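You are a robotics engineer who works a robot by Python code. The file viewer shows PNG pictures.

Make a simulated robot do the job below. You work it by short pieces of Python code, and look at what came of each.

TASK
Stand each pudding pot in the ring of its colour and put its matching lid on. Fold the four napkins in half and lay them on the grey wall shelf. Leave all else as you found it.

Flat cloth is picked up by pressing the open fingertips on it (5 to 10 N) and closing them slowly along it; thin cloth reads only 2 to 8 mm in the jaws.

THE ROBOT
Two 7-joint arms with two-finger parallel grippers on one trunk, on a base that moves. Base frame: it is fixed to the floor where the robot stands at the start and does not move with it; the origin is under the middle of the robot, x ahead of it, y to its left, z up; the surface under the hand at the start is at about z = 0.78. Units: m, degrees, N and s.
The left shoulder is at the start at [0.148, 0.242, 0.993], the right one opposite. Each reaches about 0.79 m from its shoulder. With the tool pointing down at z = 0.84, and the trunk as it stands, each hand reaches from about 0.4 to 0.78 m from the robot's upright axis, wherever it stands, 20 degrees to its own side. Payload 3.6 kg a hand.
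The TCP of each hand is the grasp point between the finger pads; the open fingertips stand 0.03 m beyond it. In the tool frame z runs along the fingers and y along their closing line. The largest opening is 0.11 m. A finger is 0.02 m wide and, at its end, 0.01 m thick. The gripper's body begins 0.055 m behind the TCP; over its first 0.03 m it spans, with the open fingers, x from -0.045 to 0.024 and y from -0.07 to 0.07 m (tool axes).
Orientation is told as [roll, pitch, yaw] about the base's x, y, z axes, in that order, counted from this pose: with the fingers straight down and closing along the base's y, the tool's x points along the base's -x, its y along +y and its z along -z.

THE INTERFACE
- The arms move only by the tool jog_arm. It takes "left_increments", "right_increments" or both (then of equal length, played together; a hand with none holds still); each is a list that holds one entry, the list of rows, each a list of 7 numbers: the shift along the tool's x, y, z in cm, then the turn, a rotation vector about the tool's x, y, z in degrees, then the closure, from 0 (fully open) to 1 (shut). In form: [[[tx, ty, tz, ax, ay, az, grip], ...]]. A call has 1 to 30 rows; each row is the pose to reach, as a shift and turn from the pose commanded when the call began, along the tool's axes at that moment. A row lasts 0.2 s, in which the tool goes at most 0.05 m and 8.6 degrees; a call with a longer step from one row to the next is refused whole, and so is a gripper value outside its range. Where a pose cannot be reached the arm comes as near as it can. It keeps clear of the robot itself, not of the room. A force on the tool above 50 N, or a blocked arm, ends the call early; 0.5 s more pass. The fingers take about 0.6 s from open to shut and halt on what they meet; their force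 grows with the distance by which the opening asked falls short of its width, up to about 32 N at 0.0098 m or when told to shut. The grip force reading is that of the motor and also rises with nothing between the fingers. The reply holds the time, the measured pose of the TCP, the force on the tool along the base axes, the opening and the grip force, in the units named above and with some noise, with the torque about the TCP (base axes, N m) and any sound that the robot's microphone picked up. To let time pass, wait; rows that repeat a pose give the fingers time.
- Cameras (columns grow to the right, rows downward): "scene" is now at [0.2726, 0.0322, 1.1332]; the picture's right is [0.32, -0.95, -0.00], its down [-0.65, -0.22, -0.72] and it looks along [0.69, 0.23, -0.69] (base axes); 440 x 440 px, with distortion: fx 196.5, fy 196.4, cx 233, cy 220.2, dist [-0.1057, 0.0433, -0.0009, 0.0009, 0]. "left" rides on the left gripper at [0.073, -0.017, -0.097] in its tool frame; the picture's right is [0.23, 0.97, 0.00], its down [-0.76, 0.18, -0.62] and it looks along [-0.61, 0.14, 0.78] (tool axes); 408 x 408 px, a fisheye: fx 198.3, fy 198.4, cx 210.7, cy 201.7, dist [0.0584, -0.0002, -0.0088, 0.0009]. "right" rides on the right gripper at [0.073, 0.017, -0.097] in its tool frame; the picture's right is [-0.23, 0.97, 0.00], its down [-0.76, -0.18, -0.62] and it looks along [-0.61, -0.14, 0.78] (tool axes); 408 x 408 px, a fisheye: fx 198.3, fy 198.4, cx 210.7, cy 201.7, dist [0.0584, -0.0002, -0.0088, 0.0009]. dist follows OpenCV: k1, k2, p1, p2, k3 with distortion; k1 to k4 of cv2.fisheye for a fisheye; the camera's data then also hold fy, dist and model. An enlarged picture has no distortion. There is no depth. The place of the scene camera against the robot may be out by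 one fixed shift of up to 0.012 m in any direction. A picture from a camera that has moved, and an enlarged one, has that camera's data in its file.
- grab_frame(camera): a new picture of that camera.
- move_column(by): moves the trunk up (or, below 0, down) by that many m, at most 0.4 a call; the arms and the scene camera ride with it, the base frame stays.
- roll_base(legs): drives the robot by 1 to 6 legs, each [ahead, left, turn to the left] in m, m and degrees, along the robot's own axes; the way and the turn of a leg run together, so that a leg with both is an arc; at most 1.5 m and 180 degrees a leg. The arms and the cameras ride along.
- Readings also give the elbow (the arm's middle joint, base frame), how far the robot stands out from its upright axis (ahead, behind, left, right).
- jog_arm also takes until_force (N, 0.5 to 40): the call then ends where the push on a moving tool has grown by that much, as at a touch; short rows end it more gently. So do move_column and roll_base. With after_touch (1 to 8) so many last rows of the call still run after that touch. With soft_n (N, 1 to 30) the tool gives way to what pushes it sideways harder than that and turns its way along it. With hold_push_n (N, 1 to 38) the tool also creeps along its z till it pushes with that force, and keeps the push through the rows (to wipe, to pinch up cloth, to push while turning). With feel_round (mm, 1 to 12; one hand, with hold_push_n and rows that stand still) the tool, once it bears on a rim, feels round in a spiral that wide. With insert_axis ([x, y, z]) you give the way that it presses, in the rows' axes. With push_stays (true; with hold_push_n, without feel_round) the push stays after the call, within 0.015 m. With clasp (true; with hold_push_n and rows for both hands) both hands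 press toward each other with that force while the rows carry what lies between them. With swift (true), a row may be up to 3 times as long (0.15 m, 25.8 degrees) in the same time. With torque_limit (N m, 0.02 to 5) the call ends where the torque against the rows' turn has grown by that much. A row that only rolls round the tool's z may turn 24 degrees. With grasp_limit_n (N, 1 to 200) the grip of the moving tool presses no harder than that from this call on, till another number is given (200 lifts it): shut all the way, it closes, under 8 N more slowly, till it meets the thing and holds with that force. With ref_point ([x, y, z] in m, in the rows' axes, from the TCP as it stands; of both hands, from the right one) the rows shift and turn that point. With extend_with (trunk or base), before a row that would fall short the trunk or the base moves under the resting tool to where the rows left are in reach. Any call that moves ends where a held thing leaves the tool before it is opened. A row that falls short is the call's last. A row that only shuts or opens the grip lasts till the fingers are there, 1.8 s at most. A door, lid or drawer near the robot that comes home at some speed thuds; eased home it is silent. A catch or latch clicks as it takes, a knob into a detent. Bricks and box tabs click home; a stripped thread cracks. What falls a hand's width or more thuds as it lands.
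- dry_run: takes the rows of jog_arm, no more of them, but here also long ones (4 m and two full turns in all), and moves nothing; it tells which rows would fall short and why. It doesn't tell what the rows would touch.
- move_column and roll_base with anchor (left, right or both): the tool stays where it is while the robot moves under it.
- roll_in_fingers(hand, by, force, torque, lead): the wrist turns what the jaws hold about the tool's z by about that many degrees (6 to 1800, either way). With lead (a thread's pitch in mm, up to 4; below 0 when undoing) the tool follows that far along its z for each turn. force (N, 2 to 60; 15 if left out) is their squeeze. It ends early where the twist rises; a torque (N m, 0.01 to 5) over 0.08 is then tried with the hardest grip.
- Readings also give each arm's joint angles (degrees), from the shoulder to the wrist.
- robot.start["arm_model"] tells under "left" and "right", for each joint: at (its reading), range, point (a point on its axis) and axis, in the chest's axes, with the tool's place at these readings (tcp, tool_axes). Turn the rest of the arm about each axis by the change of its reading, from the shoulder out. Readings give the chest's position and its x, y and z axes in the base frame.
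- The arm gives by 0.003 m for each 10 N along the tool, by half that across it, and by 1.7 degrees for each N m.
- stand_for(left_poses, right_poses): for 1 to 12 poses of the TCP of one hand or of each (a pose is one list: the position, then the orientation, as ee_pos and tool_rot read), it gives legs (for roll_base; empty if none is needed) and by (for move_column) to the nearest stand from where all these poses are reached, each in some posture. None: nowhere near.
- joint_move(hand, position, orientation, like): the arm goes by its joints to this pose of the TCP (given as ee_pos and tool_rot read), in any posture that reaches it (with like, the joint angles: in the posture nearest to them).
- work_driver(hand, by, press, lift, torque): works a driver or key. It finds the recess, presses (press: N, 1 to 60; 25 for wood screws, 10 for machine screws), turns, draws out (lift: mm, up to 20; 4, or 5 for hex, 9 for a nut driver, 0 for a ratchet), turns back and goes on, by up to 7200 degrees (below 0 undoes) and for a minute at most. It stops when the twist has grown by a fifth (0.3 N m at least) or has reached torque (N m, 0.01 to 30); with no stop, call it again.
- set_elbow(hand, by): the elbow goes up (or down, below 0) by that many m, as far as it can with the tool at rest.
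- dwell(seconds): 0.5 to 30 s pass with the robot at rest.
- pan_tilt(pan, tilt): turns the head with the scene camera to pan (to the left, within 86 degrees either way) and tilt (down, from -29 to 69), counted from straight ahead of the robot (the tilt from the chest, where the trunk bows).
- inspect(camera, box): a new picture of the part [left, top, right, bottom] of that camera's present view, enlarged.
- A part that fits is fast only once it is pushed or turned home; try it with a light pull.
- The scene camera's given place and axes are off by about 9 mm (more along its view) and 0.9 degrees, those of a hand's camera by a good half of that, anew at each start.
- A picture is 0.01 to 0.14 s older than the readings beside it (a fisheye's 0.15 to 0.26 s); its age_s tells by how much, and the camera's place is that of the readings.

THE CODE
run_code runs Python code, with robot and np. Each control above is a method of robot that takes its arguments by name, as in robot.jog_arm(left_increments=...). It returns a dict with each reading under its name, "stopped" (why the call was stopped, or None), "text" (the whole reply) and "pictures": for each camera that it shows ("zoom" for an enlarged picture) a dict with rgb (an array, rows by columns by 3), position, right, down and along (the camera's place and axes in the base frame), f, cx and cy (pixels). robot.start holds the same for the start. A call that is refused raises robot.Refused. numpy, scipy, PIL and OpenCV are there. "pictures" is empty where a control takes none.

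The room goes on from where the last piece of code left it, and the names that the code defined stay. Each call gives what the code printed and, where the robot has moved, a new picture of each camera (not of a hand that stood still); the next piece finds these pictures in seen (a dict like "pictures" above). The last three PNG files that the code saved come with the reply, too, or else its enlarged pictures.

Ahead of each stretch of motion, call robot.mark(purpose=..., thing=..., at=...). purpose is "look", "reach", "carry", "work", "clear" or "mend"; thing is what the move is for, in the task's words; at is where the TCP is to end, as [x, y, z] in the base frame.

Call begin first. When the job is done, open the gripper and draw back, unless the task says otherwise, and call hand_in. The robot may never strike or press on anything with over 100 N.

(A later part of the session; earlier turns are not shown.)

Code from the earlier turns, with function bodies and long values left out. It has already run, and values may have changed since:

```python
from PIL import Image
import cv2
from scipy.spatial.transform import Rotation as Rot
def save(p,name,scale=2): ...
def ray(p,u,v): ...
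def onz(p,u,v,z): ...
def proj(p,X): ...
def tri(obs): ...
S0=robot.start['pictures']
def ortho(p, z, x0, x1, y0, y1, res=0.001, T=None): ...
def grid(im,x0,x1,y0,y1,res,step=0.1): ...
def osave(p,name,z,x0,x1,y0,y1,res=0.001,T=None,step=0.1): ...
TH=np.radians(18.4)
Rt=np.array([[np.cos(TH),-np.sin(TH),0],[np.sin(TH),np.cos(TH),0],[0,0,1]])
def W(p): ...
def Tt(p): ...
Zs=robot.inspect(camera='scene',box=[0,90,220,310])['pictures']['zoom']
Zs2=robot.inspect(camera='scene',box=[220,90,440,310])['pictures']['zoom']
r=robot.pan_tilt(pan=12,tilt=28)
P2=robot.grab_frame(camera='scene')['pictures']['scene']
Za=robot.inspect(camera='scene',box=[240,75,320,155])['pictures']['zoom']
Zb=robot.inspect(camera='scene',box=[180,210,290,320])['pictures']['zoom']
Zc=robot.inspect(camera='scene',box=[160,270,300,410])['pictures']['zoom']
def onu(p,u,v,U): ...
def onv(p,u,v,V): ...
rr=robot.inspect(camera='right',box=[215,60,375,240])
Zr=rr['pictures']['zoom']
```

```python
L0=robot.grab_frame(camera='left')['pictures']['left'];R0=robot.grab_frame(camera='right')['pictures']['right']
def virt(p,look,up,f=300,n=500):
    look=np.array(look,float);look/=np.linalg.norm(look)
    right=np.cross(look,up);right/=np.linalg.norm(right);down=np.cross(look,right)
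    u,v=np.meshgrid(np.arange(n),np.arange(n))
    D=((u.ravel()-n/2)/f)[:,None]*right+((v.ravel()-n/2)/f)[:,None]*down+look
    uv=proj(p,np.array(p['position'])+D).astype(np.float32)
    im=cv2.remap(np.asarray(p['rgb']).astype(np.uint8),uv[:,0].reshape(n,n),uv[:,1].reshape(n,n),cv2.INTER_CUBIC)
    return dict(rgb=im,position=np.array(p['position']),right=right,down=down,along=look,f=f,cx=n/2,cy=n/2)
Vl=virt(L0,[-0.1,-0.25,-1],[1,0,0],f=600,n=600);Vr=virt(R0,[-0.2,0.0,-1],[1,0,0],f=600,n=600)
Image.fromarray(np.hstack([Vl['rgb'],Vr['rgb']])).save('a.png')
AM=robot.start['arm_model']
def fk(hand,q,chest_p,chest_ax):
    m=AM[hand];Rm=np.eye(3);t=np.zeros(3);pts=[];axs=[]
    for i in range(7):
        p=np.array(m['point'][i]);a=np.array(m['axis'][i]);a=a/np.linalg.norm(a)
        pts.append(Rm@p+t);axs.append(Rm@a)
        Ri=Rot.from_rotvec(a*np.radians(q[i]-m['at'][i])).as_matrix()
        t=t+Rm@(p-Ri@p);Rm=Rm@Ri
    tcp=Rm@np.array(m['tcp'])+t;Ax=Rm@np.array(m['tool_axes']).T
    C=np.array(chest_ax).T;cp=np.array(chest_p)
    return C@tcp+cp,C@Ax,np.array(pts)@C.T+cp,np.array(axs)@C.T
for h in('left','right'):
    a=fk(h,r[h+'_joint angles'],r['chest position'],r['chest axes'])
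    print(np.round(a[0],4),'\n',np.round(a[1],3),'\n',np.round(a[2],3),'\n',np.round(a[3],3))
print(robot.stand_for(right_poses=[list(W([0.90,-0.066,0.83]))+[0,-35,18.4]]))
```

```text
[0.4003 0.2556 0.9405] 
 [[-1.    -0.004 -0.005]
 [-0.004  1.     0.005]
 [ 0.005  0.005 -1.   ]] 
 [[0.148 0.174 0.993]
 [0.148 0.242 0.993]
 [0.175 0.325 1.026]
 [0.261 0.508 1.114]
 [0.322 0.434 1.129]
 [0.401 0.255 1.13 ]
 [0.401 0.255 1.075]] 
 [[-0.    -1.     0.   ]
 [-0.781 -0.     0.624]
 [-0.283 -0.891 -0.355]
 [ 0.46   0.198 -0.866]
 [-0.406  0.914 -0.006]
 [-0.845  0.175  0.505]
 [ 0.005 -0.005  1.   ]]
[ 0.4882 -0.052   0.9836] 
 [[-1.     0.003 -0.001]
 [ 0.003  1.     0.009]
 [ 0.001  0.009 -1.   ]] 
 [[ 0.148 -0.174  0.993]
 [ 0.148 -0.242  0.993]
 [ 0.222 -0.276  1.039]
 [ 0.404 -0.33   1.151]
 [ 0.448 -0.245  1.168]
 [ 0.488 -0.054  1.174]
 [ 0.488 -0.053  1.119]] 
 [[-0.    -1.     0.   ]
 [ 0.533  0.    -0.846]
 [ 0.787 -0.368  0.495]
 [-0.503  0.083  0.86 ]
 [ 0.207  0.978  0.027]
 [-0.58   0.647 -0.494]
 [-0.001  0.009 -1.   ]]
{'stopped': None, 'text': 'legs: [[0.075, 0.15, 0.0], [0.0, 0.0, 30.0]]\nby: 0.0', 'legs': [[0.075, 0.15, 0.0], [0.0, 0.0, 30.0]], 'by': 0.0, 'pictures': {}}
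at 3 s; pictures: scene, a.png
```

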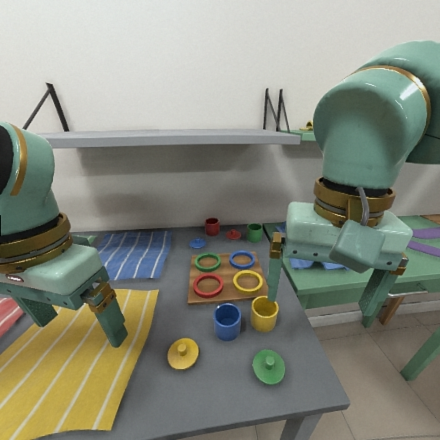

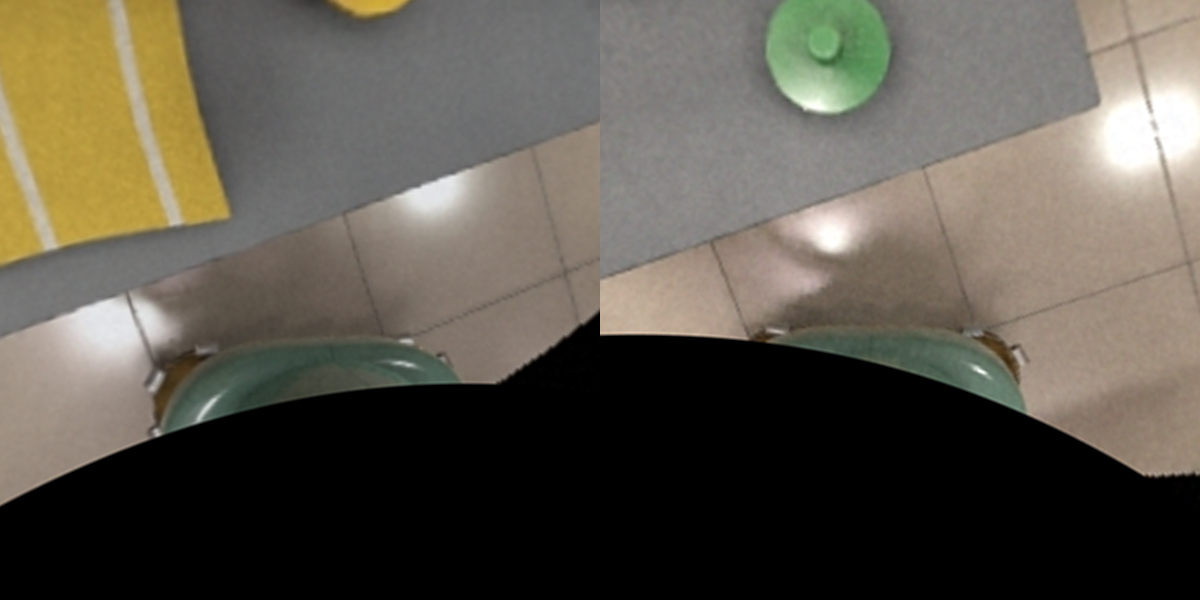

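```python
print('base front',tri([(Vl,330,340),(Vr,270,325)]), tri([(Vl,155,375),(Vr,160,333)]),tri([(Vl,405,340),(Vr,375,331)]))
from scipy.optimize import least_squares
from scipy.ndimage import map_coordinates, gaussian_filter
def circ(c,rad,ang): return np.stack([c[0]+rad*np.cos(ang),c[1]+rad*np.sin(ang),np.full(len(ang),c[2])],1)
def fitpts(p,pts,z):
    P=np.array([Tt(onz(p,u,v,z)) for u,v in pts])[:,:2]
    s=least_squares(lambda x:np.hypot(P[:,0]-x[0],P[:,1]-x[1])-x[2],[*P.mean(0),0.03])
    return np.round(s.x,4),round(float(np.std(s.fun)),4)
h2=lambda L:[(a/2,b/2) for a,b in L]
for z in (0.825,0.83,0.835):
    print(z,'blue rim',fitpts(Zc,h2([(345,275),(427,198),(508,265),(425,343)]),z),fitpts(Zr,h2([(293,465),(380,388),(430,430),(345,514)]),z))
    print(z,'yel rim',fitpts(Zc,h2([(568,210),(640,155),(726,228),(655,288)]),z),fitpts(Zr,h2([(132,570),(195,509),(250,555),(188,613)]),z))
    print(z,'red rim',fitpts(Zb,h2([(206,88),(262,60),(318,84),(262,112)]),z),'green',fitpts(Zb,h2([(532,128),(590,102),(652,130),(594,160)]),z))
print('blue bottom',Tt(onz(Zc,428/2,433/2,0.78)),'yel',Tt(onz(Zc,645/2,377/2,0.78)),'red',Tt(onz(Zb,264/2,201/2,0.78)),'green',Tt(onz(Zb,588/2,251/2,0.78)))
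for z in (0.80,):
    print('red ring',fitpts(Zb,h2([(112,588),(232,492),(347,570),(225,672)]),z),fitpts(Zb,h2([(136,585),(232,512),(324,572),(228,650)]),z))
    print('yel ring',fitpts(Zb,h2([(427,550),(535,470),(657,560),(550,641)]),z))
    print('green ring',fitpts(Zb,h2([(127,403),(230,332),(329,388),(225,462)]),z))
    print('blue ring',fitpts(Zb,h2([(397,376),(492,316),(595,380),(500,443)]),z))
z=0.79
print('blue lid',fitpts(Zb,h2([(84,262),(150,222),(216,256),(148,298)]),z),'red lid',fitpts(Zb,h2([(366,194),(426,160),(487,192),(428,226)]),z))
print('yel lid',fitpts(Zc,h2([(63,545),(180,417),(253,490),(135,618)]),z),fitpts(Zr,h2([(435,230),(555,101),(603,150),(482,287)]),z))
print('green lid',fitpts(Zc,h2([(579,580),(660,488),(774,622),(695,712)]),z),fitpts(Zr,h2([(52,345),(122,263),(182,322),(112,408)]),z))
print('knobs',Tt(tri([(Zc,154/2,477/2),(Zr,551/2,200/2)])[0]),Tt(tri([(Zc,681/2,557/2),(Zr,120/2,350/2)])[0]))
print('board',Tt(onz(Zb,64/2,740/2,0.79)),Tt(onz(Zb,104/2,356/2,0.79)),Tt(onz(Zb,596/2,324/2,0.79)), 'bottom',Tt(onz(Zb,66/2,757/2,0.78)))
im=cv2.resize(np.asarray(P2['rgb']).astype(np.uint8),None,fx=2,fy=2,interpolation=cv2.INTER_CUBIC)
a=fk('right',r['right_joint angles'],r['chest position'],r['chest axes'])
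c=a[2][5]
d=c-P2['position'];d/=np.linalg.norm(d);e1=np.cross(d,[0,0,1]);e1/=np.linalg.norm(e1);e2=np.cross(d,e1)
for rad in(0.05,0.06,0.07):
    uv=proj(P2,[c+rad*(np.cos(t)*e1+np.sin(t)*e2) for t in np.linspace(0,6.3,60)])*2
    cv2.polylines(im,[uv.astype(np.int32)],False,(255,0,0),1)
Image.fromarray(im).save('a.png')
```

```text
base front (array([0.20593747, 0.00524105, 0.26209589]), [0.0107, 0.0107]) (array([ 0.10671567,  0.23662563, -0.05519037]), [0.0163, 0.0163]) (array([ 0.17558303, -0.15568541,  0.15164922]), [0.0044, 0.0044])
0.825 blue rim (array([ 0.5235, -0.0852,  0.0267]), 0.0003) (array([ 0.5368, -0.0838,  0.0271]), 0.0004)
0.825 yel rim (array([ 0.5334, -0.1623,  0.0267]), 0.0003) (array([ 0.5479, -0.1641,  0.0278]), 0.0001)
0.825 red rim (array([ 0.913 , -0.0639,  0.026 ]), 0.0001) green (array([ 0.8542, -0.2088,  0.0262]), 0.0004)
0.83 blue rim (array([ 0.5199, -0.085 ,  0.0263]), 0.0002) (array([ 0.5338, -0.0854,  0.0265]), 0.0004)
0.83 yel rim (array([ 0.5296, -0.1609,  0.0263]), 0.0003) (array([ 0.5447, -0.1641,  0.0273]), 0.0001)
0.83 red rim (array([ 0.9037, -0.064 ,  0.0256]), 0.0001) green (array([ 0.8458, -0.2067,  0.0258]), 0.0004)
0.835 blue rim (array([ 0.5163, -0.0847,  0.0259]), 0.0002) (array([ 0.5309, -0.087 ,  0.026 ]), 0.0004)
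0.835 yel rim (array([ 0.5259, -0.1595,  0.026 ]), 0.0003) (array([ 0.5415, -0.1641,  0.0267]), 0.0001)
0.835 red rim (array([ 0.8943, -0.064 ,  0.0252]), 0.0001) green (array([ 0.8373, -0.2046,  0.0255]), 0.0004)
blue bottom [ 0.49541254 -0.08256799  0.78      ] yel [ 0.50549741 -0.15805839  0.78      ] red [ 0.88293996 -0.06192709  0.78      ] green [ 0.82580894 -0.2032877   0.78      ]
red ring (array([ 0.6338, -0.0473,  0.037 ]), 0.0003) (array([ 0.6332, -0.0474,  0.0289]), 0.0004)
yel ring (array([ 0.6336, -0.1465,  0.0367]), 0.0)
green ring (array([ 0.7224, -0.0468,  0.0365]), 0.0001)
blue ring (array([ 0.7212, -0.1454,  0.0366]), 0.0)
blue lid (array([ 0.8271, -0.0129,  0.0282]), 0.0003) red lid (array([ 0.8666, -0.1362,  0.0279]), 0.0002)
yel lid (array([4.765e-01, 3.000e-04, 2.770e-02]), 0.0002) (array([ 4.887e-01, -3.000e-04,  2.830e-02]), 0.0003)
green lid (array([ 0.4383, -0.1484,  0.0274]), 0.0) (array([ 0.4512, -0.151 ,  0.0277]), 0.0001)
knobs [0.48794981 0.00393718 0.79676198] [ 0.45507192 -0.15314172  0.7784758 ]
board [5.86389478e-01 7.36495141e-04 7.90000000e-01] [0.76238137 0.00192216 0.79      ] [ 0.76078841 -0.19232089  0.79      ] bottom [0.5886262  0.00146917 0.78      ]
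at 3 s; pictures: a.png
```

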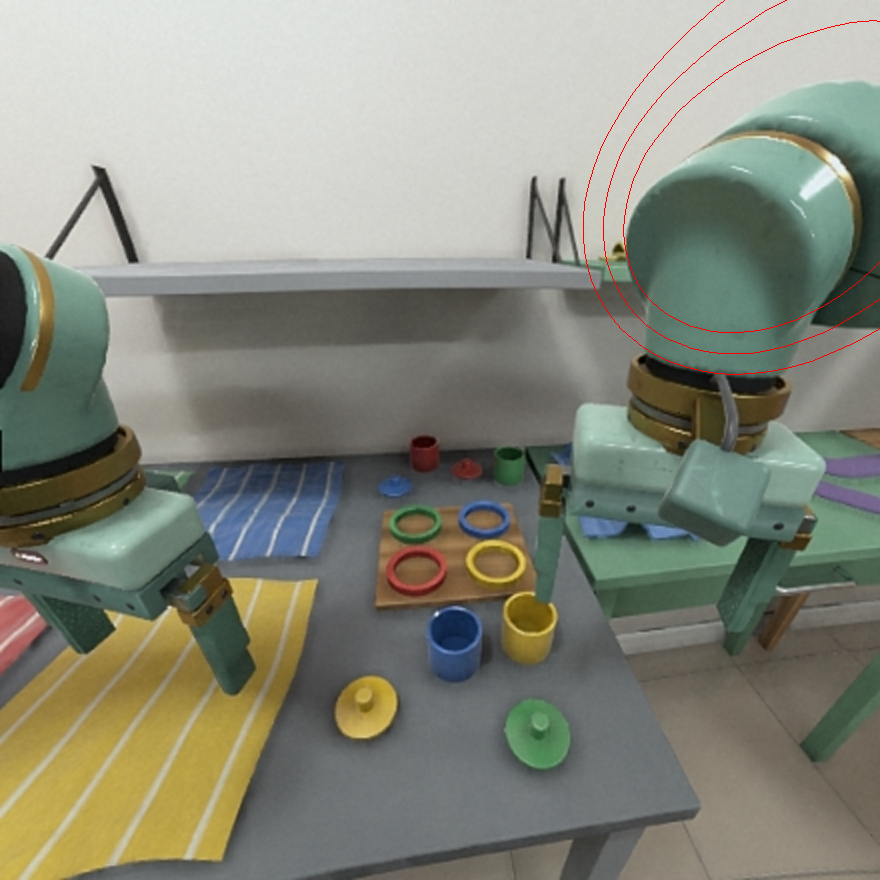

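```python
RD=np.diag([-1.,1,-1])
def rpy2R(e): return Rot.from_euler('xyz',e,degrees=True).as_matrix()@RD
def R2rpy(R): return Rot.from_matrix(R@RD).as_euler('xyz',degrees=True)
ST={'r':r}
def upd(x):
    if 'left_ee_pos' in x: ST['r']=x
    return x
def cur(h):
    x=ST['r']; return np.array(x[h+'_ee_pos']),rpy2R(x[h+'_tool_rot'])
def curT(h):
    p,R=cur(h); return Tt(p),Rt.T@R
def ori(pitch,az=0,spin=0):
    # table frame; fingers lean toward azimuth az by pitch; spin: turn of the hand about its own axis (0: camera to the robot, 180: away, -90: left, 90: right)
    return Rot.from_euler('z',az,degrees=True).as_matrix()@Rot.from_euler('y',-pitch,degrees=True).as_matrix()@Rot.from_euler('z',spin,degrees=True).as_matrix()@RD
def relrow(p0,R0,p,R,g):
    return list(R0.T@(p-p0)*100)+list(Rot.from_matrix(R0.T@R).as_rotvec(degrees=True))+[float(g)]
def dry(h,poses,stand=None):
    # poses in table frame; stand (u,v,heading rel. table) emulated
    p0,R0=cur(h);rows=[]
    x=ST['r']['robot x, y, heading']
    for p,R in poses:
        p=np.array(p,float)
        if stand is None: pb,Rb=W(p),Rt@R
        else:
            A=Rot.from_euler('z',x[2]-stand[2],degrees=True).as_matrix()
            pb=A@(p-np.array([stand[0],stand[1],0]))+np.array([x[0],x[1],0]);Rb=A@R
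        rows.append(relrow(p0,R0,pb,Rb,0))
    return robot.dry_run(**{h+'_increments':[rows]})
seq=[([0.62,-0.15,0.93],ori(15,0,-70)),([0.62,-0.15,0.93],ori(30,0,-140)),([0.62,-0.15,0.90],ori(38,0,-180)),
 ([0.90,-0.065,0.83],ori(38,0,180)),([0.635,-0.047,0.86],ori(38,0,180)),([0.845,-0.207,0.83],ori(38,0,180)),([0.725,-0.047,0.86],ori(38,0,180)),
 ([0.52,-0.085,0.83],ori(30,0,180)),([0.52,-0.16,0.83],ori(30,0,180)),([0.47,0,0.82],ori(30,0,180)),([0.43,-0.15,0.82],ori(30,0,180))]
for st in[(0.06,0.05,0),(0.1,0.0,0),(0.1,0.1,0),(0.06,-0.05,15)]:
    d=dry('right',seq,st); print(st,d['text'],'\n')
print(d.keys())
```

```text
(0.06, 0.05, 0) right hand would fall short: row 9, 10, 11 (row 9: joint 4 at its end (1 is at the shoulder); short by 0.074 m and 0.0 degrees; the last pose is in reach with the trunk moved by 0.15 m; with extend_with the robot looks for a place from which the rows are in reach) 

(0.1, 0.0, 0) right hand would fall short: row 8, 9, 10, 11 (row 8: joint 4 at its end (1 is at the shoulder); short by 0.006 m and 0.0 degrees; the last pose is in reach with the trunk moved by 0.2 m; with extend_with the robot looks for a place from which the rows are in reach) 

(0.1, 0.1, 0) right hand would fall short: row 8, 9, 10, 11 (row 8: joint 4 at its end (1 is at the shoulder); short by 0.065 m and 4.0 degrees; the last pose is in reach with the trunk moved by 0.2 m; with extend_with the robot looks for a place from which the rows are in reach) 

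(0.06, -0.05, 15) right hand would fall short: row 3, 4, 5, 6, 7, 8, 9, 10, 11 (row 3: joint 7 at its end (1 is at the shoulder); short by 0.013 m and 134.0 degrees; the last pose is in reach with the trunk moved by 0.2 m; with extend_with the robot looks for a place from which the rows are in reach) 

dict_keys(['stopped', 'text', 'right hand would fall short', 'pictures'])
at 3 s; pictures: scene
```

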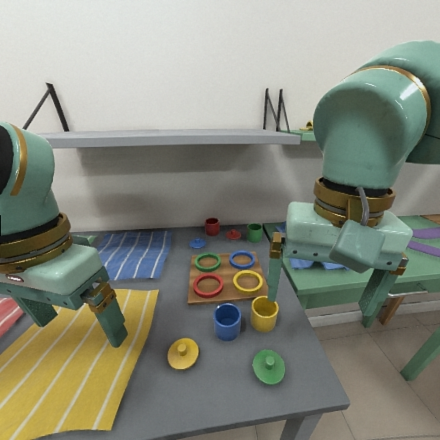

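```python
from scipy.spatial.transform import Slerp
GR={'left':0.0,'right':0.0}
def gap2g(w): return float(np.clip(1-w/0.11,0,1))
def show(x=None,hs=('left','right')):
    x=x or ST['r']
    print('t',x['time_s'],'stopped',x['stopped'],'| base',np.round(Tt([*x['robot x, y, heading'][:2],0])[:2],3),round(x['robot x, y, heading'][2]-18.4,1),'chest',np.round(Tt(x['chest position']),3))
    for h in hs:
        print(' ',h,np.round(Tt(x[h+'_ee_pos']),4),'rpyT',np.round(R2rpy(Rt.T@rpy2R(x[h+'_tool_rot'])),1),'F',np.round(Tt(x[h+'_contact_force']),1),'gap',x[h+'_finger_gap'],'gf',x[h+'_gripper_force'],'elbow',np.round(Tt(x[h+'_elbow']),3),'q',x[h+'_joint angles'])
    std=('time_s','left_','right_','trunk','robot x','stands','chest','head')
    for l in x['text'].split('\n'):
        if not l.startswith(std): print('  >>',l)
def mkpath(p0,R0,g0,wps,vmax=0.036,wmax=6.5,n=None,smooth=2):
    # wps: (pos,R,grip[,vmax]) in the table frame; returns rows of (p,R,g), eased and with rounded corners
    P=[np.array(p0,float)];Rs=[R0];G=[g0];D=[]
    for w in wps:
        p=np.array(w[0],float);R=w[1] if w[1] is not None else Rs[-1];g=w[2] if w[2] is not None else G[-1]
        vm=w[3] if len(w)>3 else vmax
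        D.append(max(np.linalg.norm(p-P[-1])/vm,np.degrees(Rot.from_matrix(Rs[-1].T@R).magnitude())/wmax,0.3))
        P.append(p);Rs.append(R);G.append(g)
    return P,Rs,G,D
def sample(P,Rs,G,D,smooth=2.0):
    T=np.concatenate([[0],np.cumsum(D)]);N=int(np.ceil(T[-1]+smooth));k=(N-smooth)/T[-1];T=T*k
    sl=Slerp(T,Rot.from_matrix(np.array(Rs)));P=np.array(P);out=[]
    for i in range(1,N+1):
        ts=np.clip(np.linspace(i-smooth,i,9),0,T[-1])
        p=np.array([np.interp(ts,T,P[:,j]).mean() for j in range(3)])
        out.append((p,sl(ts).mean().as_matrix(),float(np.interp(ts,T,G).mean())))
    return out
def play(paths,**kw):
    n=len(next(iter(paths.values())));nc=int(np.ceil(n/30));
    # keep each call under 170 degrees of turn
    for h,pt in paths.items():
        tot=sum(np.degrees(Rot.from_matrix(a[1].T@b[1]).magnitude()) for a,b in zip(pt[:-1],pt[1:]))
        if n<=30 and tot>168: nc=max(nc,2)
    cuts=np.linspace(0,n,nc+1).round().astype(int)
    base={h:curT(h) for h in paths}
    for a,b in zip(cuts[:-1],cuts[1:]):
        args={h+'_increments':[[relrow(*base[h],p,R,g) for p,R,g in pt[a:b]]] for h,pt in paths.items()}
        x=upd(robot.jog_arm(**args,**kw))
        for h,pt in paths.items(): GR[h]=pt[b-1][2]; base[h]=(pt[b-1][0],pt[b-1][1])
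        if x['stopped']: break
        if b<n and max(np.linalg.norm(curT(h)[0]-base[h][0]) for h in paths)>0.01: print('off path, halted');break
    return x
def plan(h,wps,vmax=0.036,wmax=6.5,smooth=2.0):
    return sample(*mkpath(*curT(h),GR[h],wps,vmax,wmax),smooth)
def go(h,wps,vmax=0.036,wmax=6.5,smooth=2.0,**kw):
    return play({h:plan(h,wps,vmax,wmax,smooth)},**kw)
def drive(u,v,hd=0,**kw):
    x,y,a=ST['r']['robot x, y, heading'];t=W([u,v,0])[:2]-[x,y];a=np.radians(a)
    d=np.array([[np.cos(a),np.sin(a)],[-np.sin(a),np.cos(a)]])@t;th=np.radians(18.4+hd)-a
    if abs(th)>1e-3:
        V=np.array([[np.sin(th),-(1-np.cos(th))],[1-np.cos(th),np.sin(th)]])/th; d=np.linalg.solve(V,d)
    return upd(robot.roll_base(legs=[[float(d[0]),float(d[1]),float(np.degrees(th))]],**kw))
robot.mark(purpose='reach',thing='red pudding pot',at=list(W([0.895,-0.064,0.83])))
drive(0.065,0.05); show()
upd(robot.pan_tilt(pan=-8,tilt=40))
P3=robot.grab_frame(camera='scene')['pictures']['scene']
```

```text
t 4.4 stopped None | base [0.064 0.045] 0.7 chest [0.194 0.046 1.   ]
  left [0.4623 0.3041 0.9409] rpyT [0.2 0.3 0.8] F [ 0.  -0.2 -0.1] gap 0.1102 gf 0.1 elbow [0.321 0.555 1.114] q [162.5, 63.0, -115.9, 134.2, 156.0, -110.5, 102.1]
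  right [ 0.5532 -0.0027  0.983 ] rpyT [0.5 0.  0.2] F [-0.3 -0.1 -0.1] gap 0.1102 gf 0.1 elbow [ 0.47  -0.281  1.151] q [143.3, 21.6, -95.2, 100.5, -95.3, 110.9, -137.8]
at 6 s; pictures: scene, right, left
```

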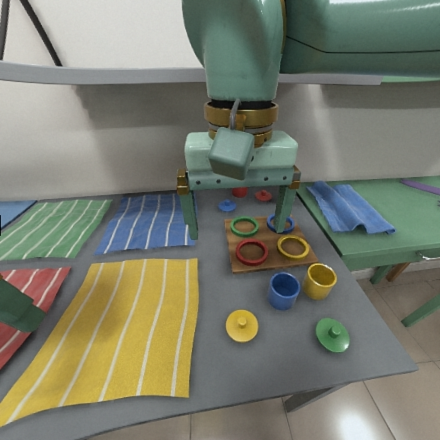

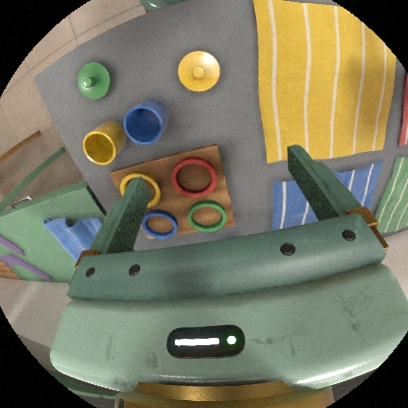

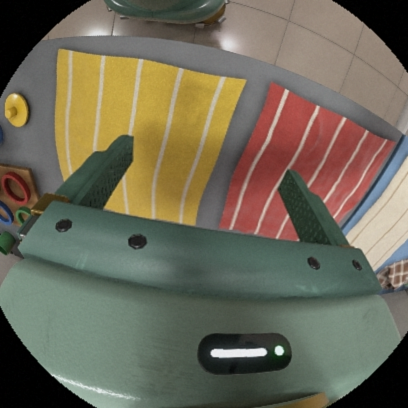

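```python
VIEWS=[]
def snap(cam,X,rad,tag=None,keep=True):
    # enlarged picture around table-frame point X with radius rad (m)
    p=robot.grab_frame(camera=cam)['pictures'][cam]
    X=W(X);d=X-p['position'];d/=np.linalg.norm(d);e1=np.cross(d,[0.3,0.2,1]);e1/=np.linalg.norm(e1);e2=np.cross(d,e1)
    uv=proj(p,[X+rad*(np.cos(t)*e1+np.sin(t)*e2) for t in np.linspace(0,6.3,24)])
    c=(uv.min(0)+uv.max(0))/2;s=(uv.max(0)-uv.min(0)).max()/2;n=p['rgb'].shape[0];s=min(max(s,n/12),n/2)
    c=np.clip(c,s,n-s)
    z=dict(robot.inspect(camera=cam,box=[int(c[0]-s),int(c[1]-s),int(c[0]+s),int(c[1]+s)])['pictures']['zoom'])
    z['cam']=cam;z['tag']=tag
    if cam!='scene': z['tool']=cur(cam)
    if keep: VIEWS.append(z)
    return z
def tile(ps,name='a.png',scale=1.5,cols=3):
    ims=[cv2.resize(np.asarray(p['rgb'] if isinstance(p,dict) else p).astype(np.uint8),(int(408*scale),)*2,interpolation=cv2.INTER_CUBIC) for p in ps]
    cols=min(cols,len(ims))
    while len(ims)%cols: ims.append(ims[0]*0)
    Image.fromarray(np.vstack([np.hstack(ims[i:i+cols]) for i in range(0,len(ims),cols)])).save(name)
SH=(np.array([0.68,-0.27,1.11]),np.array([0.97,0.37,1.135]))
def dbox(P,B=None):
    B=B or SH;return np.linalg.norm(np.maximum(np.maximum(B[0]-P,P-B[1]),0),axis=-1)
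def clear(path,h='right'):
    s=1 if h=='right' else -1
    w=np.array([p-0.19*R[:,2] for p,R,g in path]);c=np.array([p+R@[0.084,0.02*s,-0.111] for p,R,g in path])
    return dict(n=len(path),wrist_shelf=round(dbox(w).min()-0.05,3),cam_shelf=round(dbox(c).min()-0.03,3),cam_wall=round(0.96-c[:,0].max()-0.03,3))
def armclear(h):
    x=ST['r'];a=fk(h,x[h+'_joint angles'],x['chest position'],x['chest axes']);P=Tt(a[2])
    seg=np.concatenate([np.linspace(P[3],P[4],8),np.linspace(P[4],P[5],20)])
    return round(dbox(seg).min()-0.05,3)
OB={'pot_red':[0.905,-0.064],'pot_green':[0.848,-0.207],'pot_blue':[0.527,-0.085],'pot_yellow':[0.537,-0.162],
    'lid_red':[0.87,-0.136],'lid_blue':[0.83,-0.013],'lid_yellow':[0.483,0.0],'lid_green':[0.445,-0.15],
    'ring_red':[0.638,-0.047],'ring_yellow':[0.638,-0.147],'ring_green':[0.726,-0.047],'ring_blue':[0.726,-0.146]}
A1=[snap('right',[0.53,-0.12,0.80],0.085,'A'),snap('right',[0.68,-0.09,0.80],0.11,'A'),snap('right',[*OB['lid_yellow'],0.79],0.045,'A'),snap('right',[*OB['lid_green'],0.79],0.045,'A')]
NB0=snap('scene',[0.80,0.35,0.78],0.26,'nap');NB1=snap('scene',[0.53,0.2,0.78],0.2,'nap')
wps=[([0.58,-0.03,0.96],ori(15,0,-60),0.1),([0.64,-0.055,0.92],ori(30,0,-120),0.2),([0.72,-0.064,0.89],ori(38,0,-180),gap2g(0.075))]
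pt=plan('right',wps,wmax=7.5);print(clear(pt))
play({'right':pt});show(hs=['right']);print(armclear('right'))
tile(A1+[NB0,NB1])
```

```text
{'n': 27, 'wrist_shelf': np.float64(0.054), 'cam_shelf': np.float64(0.035), 'cam_wall': np.float64(0.212)}
t 12.3 stopped None | base [0.064 0.045] 0.7 chest [0.194 0.046 1.   ]
  right [ 0.7195 -0.0643  0.8911] rpyT [ -0.2  38.3 180. ] F [-1.1 -1.2 -0.3] gap 0.0768 gf 0.1 elbow [ 0.494 -0.333  1.023] q [117.3, 32.0, -88.9, 105.3, -151.0, 98.8, 45.3]
  >> right joints allow a turn about the tool's z of: [140.0, -250.0]
0.055
at 12 s; pictures: scene, right, a.png
```

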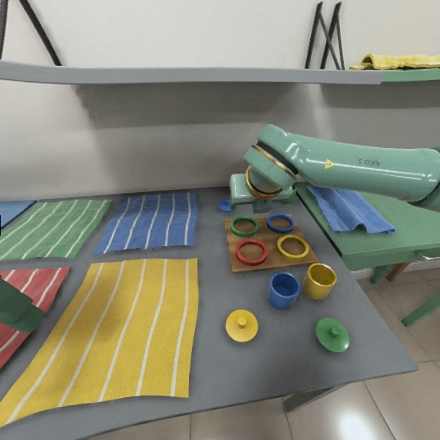

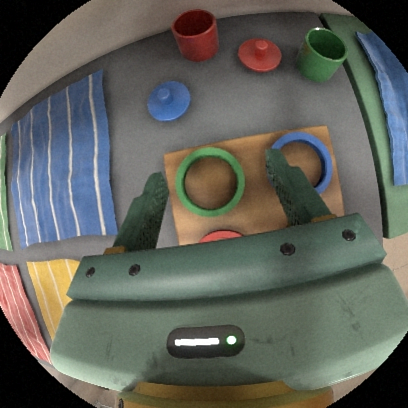

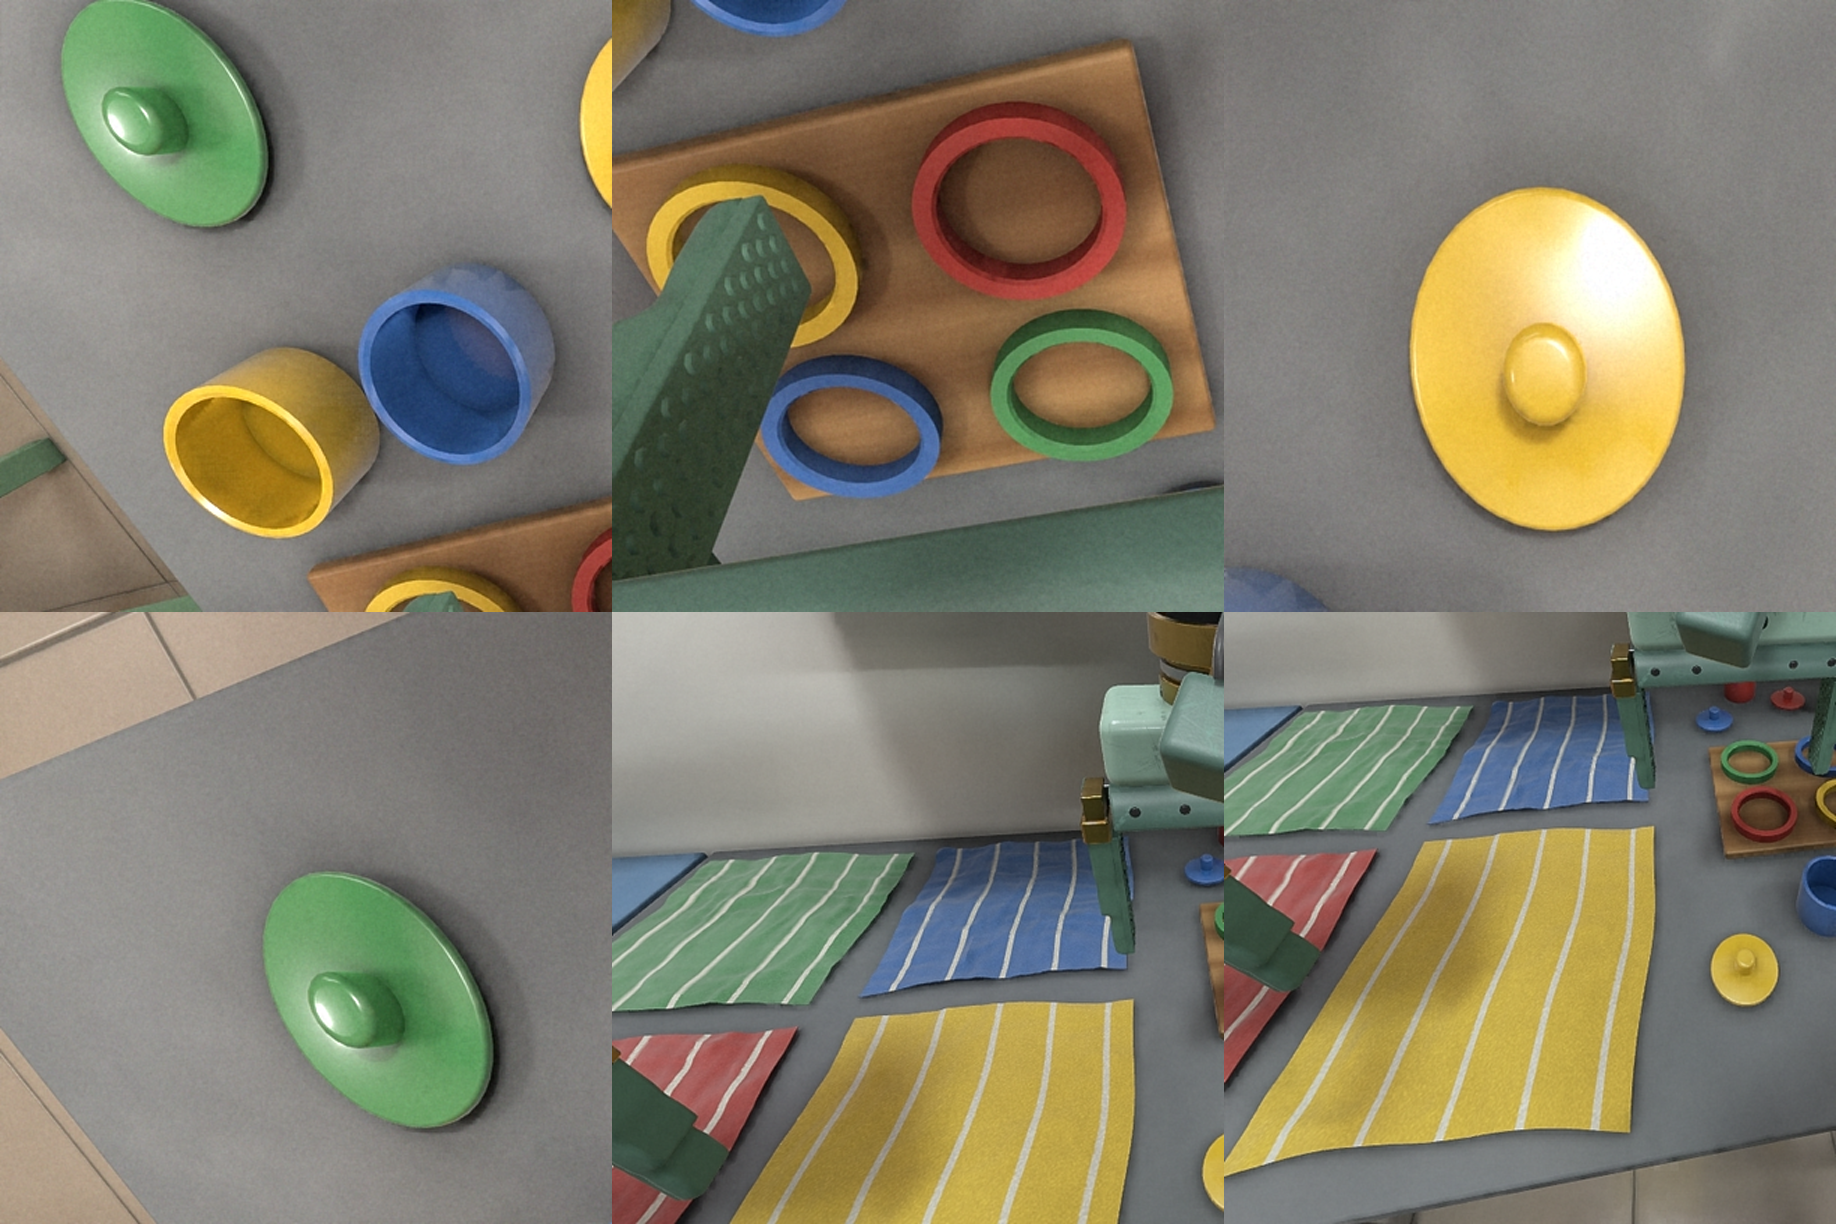

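```python
B1=[snap('right',[0.88,-0.05,0.80],0.085,'B'),snap('right',[0.86,-0.175,0.80],0.08,'B'),snap('right',[*OB['ring_green'],0.80],0.055,'B'),snap('right',[*OB['ring_blue'],0.80],0.055,'B')]
def cmask(p,col):
    im=cv2.GaussianBlur(np.asarray(p['rgb']).astype(np.uint8),(0,0),1.0)
    H,S,V=[c.astype(int) for c in cv2.split(cv2.cvtColor(im,cv2.COLOR_RGB2HSV))]
    if col=='red': m=((H<6)|(H>168))&(S>95)
    if col=='yellow': m=(H>=19)&(H<34)&(S>95)
    if col=='green': m=(H>42)&(H<72)&(S>88)
    if col=='blue': m=(H>98)&(H<125)&(S>80)
    return cv2.morphologyEx((m&(V>20)).astype(np.uint8),cv2.MORPH_OPEN,np.ones((3,3)))
def edges(p,col):
    m=cmask(p,col);m4=cv2.resize(m*255,None,fx=2,fy=2,interpolation=cv2.INTER_LINEAR)>127
    cs,_=cv2.findContours(m4.astype(np.uint8),cv2.RETR_LIST,cv2.CHAIN_APPROX_NONE)
    cs=[c[:,0][::5] for c in cs if len(c)>60]
    if not cs: return np.zeros((0,2))
    E=(np.concatenate(cs)+0.5)/2-0.5;n=m.shape[0]
    return E[(E.min(1)>2)&(E.max(1)<n-3)]
CAL={'right':np.zeros(6),'left':np.zeros(6),'scene':np.zeros(6)}
def rays(p,E,cal=None):
    cal=CAL[p['cam']] if cal is None else cal
    C=np.stack([p['right'],p['down'],p['along']],1)
    d=np.stack([(E[:,0]-p['cx'])/p['f'],(E[:,1]-p['cy'])/p['f'],np.ones(len(E))],1)
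    d=Rot.from_rotvec(cal[3:]).apply(d)@C.T
    return Tt(np.array(p['position'])+C@cal[:3]),Tt(d)
def cyl(o,d,c,R,z0,z1,hole=False):
    a=o[:2]+d[:,:2]*((z0-o[2])/d[:,2])[:,None]-c;b=o[:2]+d[:,:2]*((z1-o[2])/d[:,2])[:,None]-c
    if hole: return np.maximum(np.linalg.norm(a,axis=1),np.linalg.norm(b,axis=1))-R
    e=b-a;t=np.clip(-(a*e).sum(1)/np.maximum((e*e).sum(1),1e-12),0,1)
    return np.linalg.norm(a+e*t[:,None],axis=1)-R
DM=dict(zt=0.778,potR=0.0263,potH=0.05,ringR=0.0367,ringr=0.029,zb=0.008,ringH=0.011,lidR=0.028,lid0=0.007,lid1=0.010)
def sres(kind,o,d,c,D,dz=0):
    zt=D['zt']+dz
    if kind=='pot': return cyl(o,d,c,D['potR'],zt+0.001,zt+D['potH'])
    if kind=='lid': return cyl(o,d,c,D['lidR'],zt+D['lid0'],zt+D['lid1'])
    a=cyl(o,d,c,D['ringR'],zt+D['zb'],zt+D['zb']+D['ringH']);b=cyl(o,d,c,D['ringr'],zt+D['zb'],zt+D['zb']+D['ringH'],True)
    return np.where(abs(a)<abs(b),a,b)
def locate(p,name,c0=None,dz=0,search=0.018,draw=None,freez=False):
    kind,col=name.split('_');c0=np.array(OB[name] if c0 is None else c0,float)
    E=edges(p,col)
    if len(E)<20: return None
    o,d=rays(p,E);k=(abs(sres(kind,o,d,c0,DM,dz))<search*1.5+0.004)&(d[:,2]<0);E=E[k];d=d[k]
    if len(E)<20: return None
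    best=max(((np.exp(-(sres(kind,o,d,c0+[a,b],DM,dz)/0.0015)**2).sum(),a,b) for a in np.arange(-search,search+1e-6,0.002) for b in np.arange(-search,search+1e-6,0.002)))
    x=np.array([*(c0+best[1:]),dz])
    for thr in(0.003,0.0015):
        k=abs(sres(kind,o,d,x[:2],DM,x[2]))<thr
        if k.sum()<15: return None
        s=least_squares(lambda y:sres(kind,o,d[k],y[:2],DM,y[2] if freez else dz)*1000,x,loss='soft_l1',f_scale=0.4,x_scale=0.001);x=s.x
    if draw is not None:
        for e in E[k]: cv2.circle(draw,(int(round(e[0])),int(round(e[1]))),1,(255,0,255),-1)
    return dict(c=np.round(x[:2],4),dz=round(x[2],4),n=int(k.sum()),rms=round(float(np.std(s.fun)),2),E=E[k])
Zr['cam']='right';Zr['tag']='0'
OBS=[];ims=[]
for p,names in[(A1[0],['pot_blue','pot_yellow','lid_green']),(A1[1],['ring_red','ring_green','ring_blue','ring_yellow']),(A1[2],['lid_yellow']),(B1[0],['pot_red','lid_blue']),(B1[1],['pot_green','lid_red']),(B1[2],['ring_green']),(B1[3],['ring_blue']),(Zr,['pot_blue','pot_yellow','lid_green','lid_yellow'])]:
    im=np.asarray(p['rgb']).astype(np.uint8).copy()
    for nm in names:
        f=locate(p,nm,draw=im)
        if f: print(p['tag'],nm,f['c'],f['n'],f['rms']);OBS.append((p,nm,f['E'],0));OB[nm]=list(f['c']) if p['tag']!='0' else OB[nm]
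    ims.append(im)
tile(ims,cols=4,scale=1.2)
```

```text
A pot_blue [ 0.5317 -0.0877] 108 0.5
A pot_yellow [ 0.5417 -0.1665] 142 0.64
A lid_green [ 0.4473 -0.1553] 71 0.6
A ring_red [ 0.6469 -0.0501] 312 0.34
A ring_green [ 0.7391 -0.0496] 225 0.54
A ring_blue [ 0.7403 -0.1521] 194 0.41
A ring_yellow [ 0.6471 -0.1526] 177 0.67
A lid_yellow [ 0.4858 -0.0008] 327 0.34
B pot_red [ 0.9345 -0.0714] 83 0.6
B lid_blue [ 0.8545 -0.0178] 58 0.44
B pot_green [ 0.8656 -0.2029] 21 0.71
B lid_red [ 0.8961 -0.1467] 30 0.51
B ring_green [ 0.7394 -0.054 ] 410 0.65
B ring_blue [ 0.7408 -0.1562] 331 0.55
0 pot_blue [ 0.5354 -0.0847] 60 0.54
0 pot_yellow [ 0.5468 -0.1644] 81 0.64
0 lid_green [ 0.4501 -0.1482] 33 0.72
0 lid_yellow [0.4895 0.0005] 122 0.45
at 12 s; pictures: a.png
```

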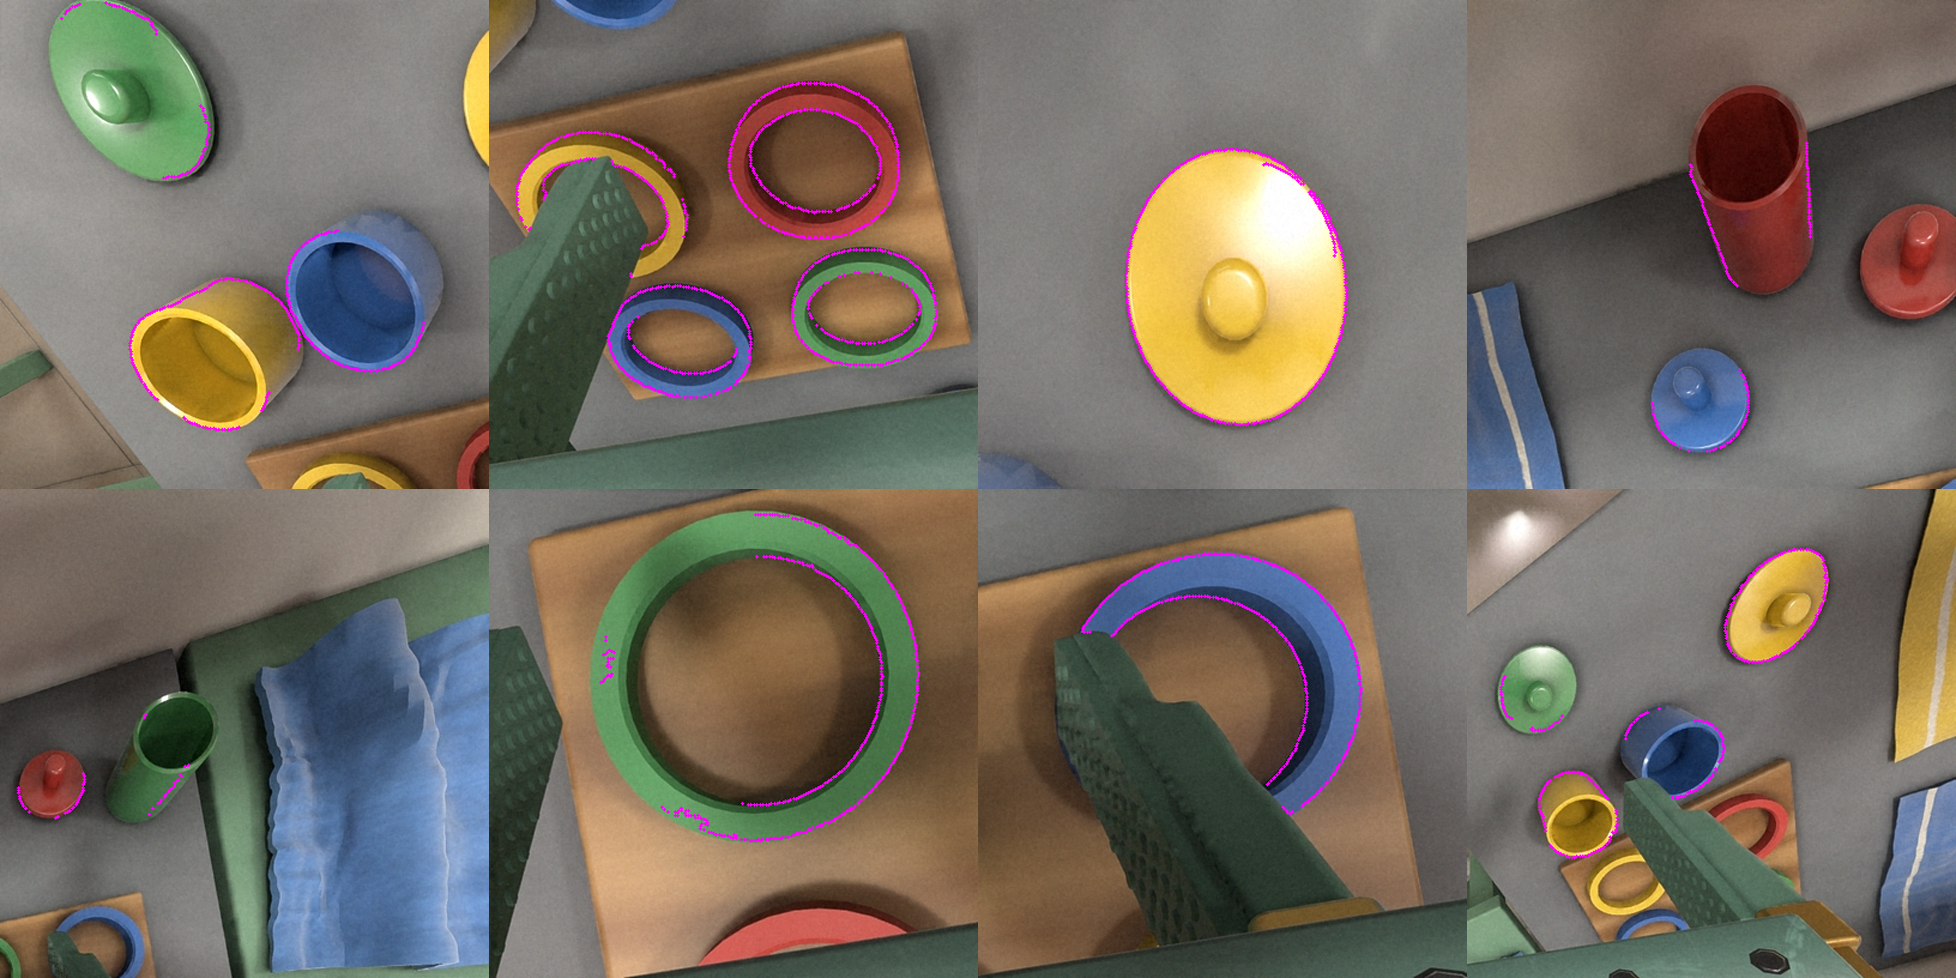

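```python
def cmask(p,col):
    im=cv2.GaussianBlur(np.asarray(p['rgb']).astype(np.uint8),(0,0),1.0)
    H,S,V=[c.astype(int) for c in cv2.split(cv2.cvtColor(im,cv2.COLOR_RGB2HSV))]
    if col=='red': m=((H<6)|(H>168))&(S>85)
    if col=='yellow': m=(H>=19)&(H<34)&(S>85)
    if col=='green': m=(H>40)&(H<71)&(S>55)
    if col=='blue': m=(H>98)&(H<125)&(S>60)
    return cv2.morphologyEx((m&(V>20)).astype(np.uint8),cv2.MORPH_OPEN,np.ones((3,3)))
PAIRS=[(A1[0],['pot_blue','pot_yellow','lid_green']),(A1[1],['ring_red','ring_green','ring_blue','ring_yellow']),(A1[2],['lid_yellow']),(B1[0],['pot_red','lid_blue']),(B1[1],['pot_green','lid_red']),(B1[2],['ring_green']),(B1[3],['ring_blue']),(Zr,['pot_blue','pot_yellow','lid_green','lid_yellow'])]
def bundle(PAIRS,thrs=(0.008,0.005,0.003,0.002,0.0015),fixed=(),prior=None,verbose=True):
    items=[(p,nm,edges(p,nm.split('_')[1])) for p,ns in PAIRS for nm in ns]
    names=sorted({i[1] for i in items});dk=[k for k in DM if k not in fixed];tags=sorted({i[0]['tag'] for i in items})
    D0=dict(zt=0.78,potR=0.026,potH=0.05,ringR=0.0365,ringr=0.029,zb=0.008,ringH=0.011,lidR=0.028,lid0=0.007,lid1=0.010)
    sg=dict(zt=0.02,potR=0.003,potH=0.01,ringR=0.005,ringr=0.005,zb=0.003,ringH=0.004,lidR=0.003,lid0=0.003,lid1=0.003)
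    x=np.concatenate([[DM[k] for k in dk],CAL['right'],*[OB[n] for n in names],np.zeros(3*len(tags))])
    def unp(x):
        D=dict(DM);D.update(zip(dk,x));i=len(dk);cal=x[i:i+6];i+=6
        C={n:x[i+2*j:i+2*j+2] for j,n in enumerate(names)};i+=2*len(names)
        return D,cal,C,{t:x[i+3*j:i+3*j+3] for j,t in enumerate(tags)}
    def res1(p,nm,E,D,cal,C,Sft):
        o,d=rays(p,E,cal);return sres(nm.split('_')[0],o+Sft[p['tag']],d,C[nm.split('#')[0]],D)
    for thr in thrs:
        u=unp(x);sel=[(p,nm,E[abs(res1(p,nm,E,*u))<thr]) for p,nm,E in items];sel=[s for s in sel if len(s[2])>10]
        def f(x):
            u=unp(x);D,cal,C,Sft=u
            rr=np.concatenate([res1(p,nm,E,*u)/0.0004 for p,nm,E in sel]);rr=np.sign(rr)*np.sqrt(np.log1p(rr**2/4)*4)*0.25
            return np.concatenate([rr,[(D[k]-D0[k])/sg[k] for k in dk],cal[:3]/0.003,cal[3:]/0.006,*[Sft[t]/0.0015 for t in tags]])
        x=least_squares(f,x,x_scale=0.001).x
    D,cal,C,Sft=unp(x);DM.update({k:float(v) for k,v in D.items()});CAL['right']=cal.copy();OB.update({n:list(c) for n,c in C.items()})
    if verbose:
        print({k:round(v,4) for k,v in DM.items()});print('cal',np.round(cal[:3],4),np.round(np.degrees(cal[3:]),2));print({n:np.round(c,4) for n,c in C.items()});print({t:np.round(s,4) for t,s in Sft.items()})
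    ims={}
    for p,nm,E in sel:
        im=ims.setdefault(id(p),np.asarray(p['rgb']).astype(np.uint8).copy())
        for e in E: cv2.circle(im,(int(round(e[0])),int(round(e[1]))),1,(255,0,255),-1)
        if verbose: print(p['tag'],nm,len(E),round(float(np.std(res1(p,nm,E,*unp(x))))*1000,2),end='; ')
    return list(ims.values())
DM['zt']=0.786
OB.update({'pot_red':[0.925,-0.068],'pot_green':[0.868,-0.215],'lid_red':[0.888,-0.143],'lid_blue':[0.848,-0.016],'ring_green':[0.738,-0.051],'ring_blue':[0.738,-0.152]})
tile(bundle(PAIRS,thrs=(0.012,0.008,0.005,0.003,0.002,0.0015)),cols=4,scale=1.2)
```

```text
{'zt': 0.7867, 'potR': 0.0263, 'potH': 0.0486, 'ringR': 0.037, 'ringr': 0.0291, 'zb': 0.0072, 'ringH': 0.0103, 'lidR': 0.0278, 'lid0': 0.0056, 'lid1': 0.0091}
cal [-0.004   0.0036  0.0014] [ 0.22  0.6  -0.22]
{'lid_blue': array([ 0.8474, -0.0168]), 'lid_green': array([ 0.451 , -0.1534]), 'lid_red': array([ 0.8896, -0.1411]), 'lid_yellow': array([ 0.4874, -0.0046]), 'pot_blue': array([ 0.5329, -0.0889]), 'pot_green': array([ 0.8676, -0.213 ]), 'pot_red': array([ 0.9264, -0.0679]), 'pot_yellow': array([ 0.5438, -0.1655]), 'ring_blue': array([ 0.7366, -0.1494]), 'ring_green': array([ 0.7362, -0.05  ]), 'ring_red': array([ 0.646 , -0.0515]), 'ring_yellow': array([ 0.6476, -0.1518])}
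{'0': array([ 0.0008,  0.0007, -0.0009]), 'A': array([-0.0004, -0.0014,  0.0013]), 'B': array([-0.0004,  0.0007, -0.0004])}
A pot_blue 129 0.42; A pot_yellow 149 0.52; A lid_green 180 0.31; A ring_red 320 0.27; A ring_green 256 0.52; A ring_blue 241 0.67; A ring_yellow 206 0.46; A lid_yellow 327 0.35; B pot_red 197 0.51; B lid_blue 116 0.26; B pot_green 73 0.65; B lid_red 78 0.41; B ring_green 658 0.12; B ring_blue 333 0.28; 0 pot_blue 76 0.55; 0 pot_yellow 91 0.62; 0 lid_green 75 0.39; 0 lid_yellow 125 0.48;
at 12 s; pictures: a.png
```

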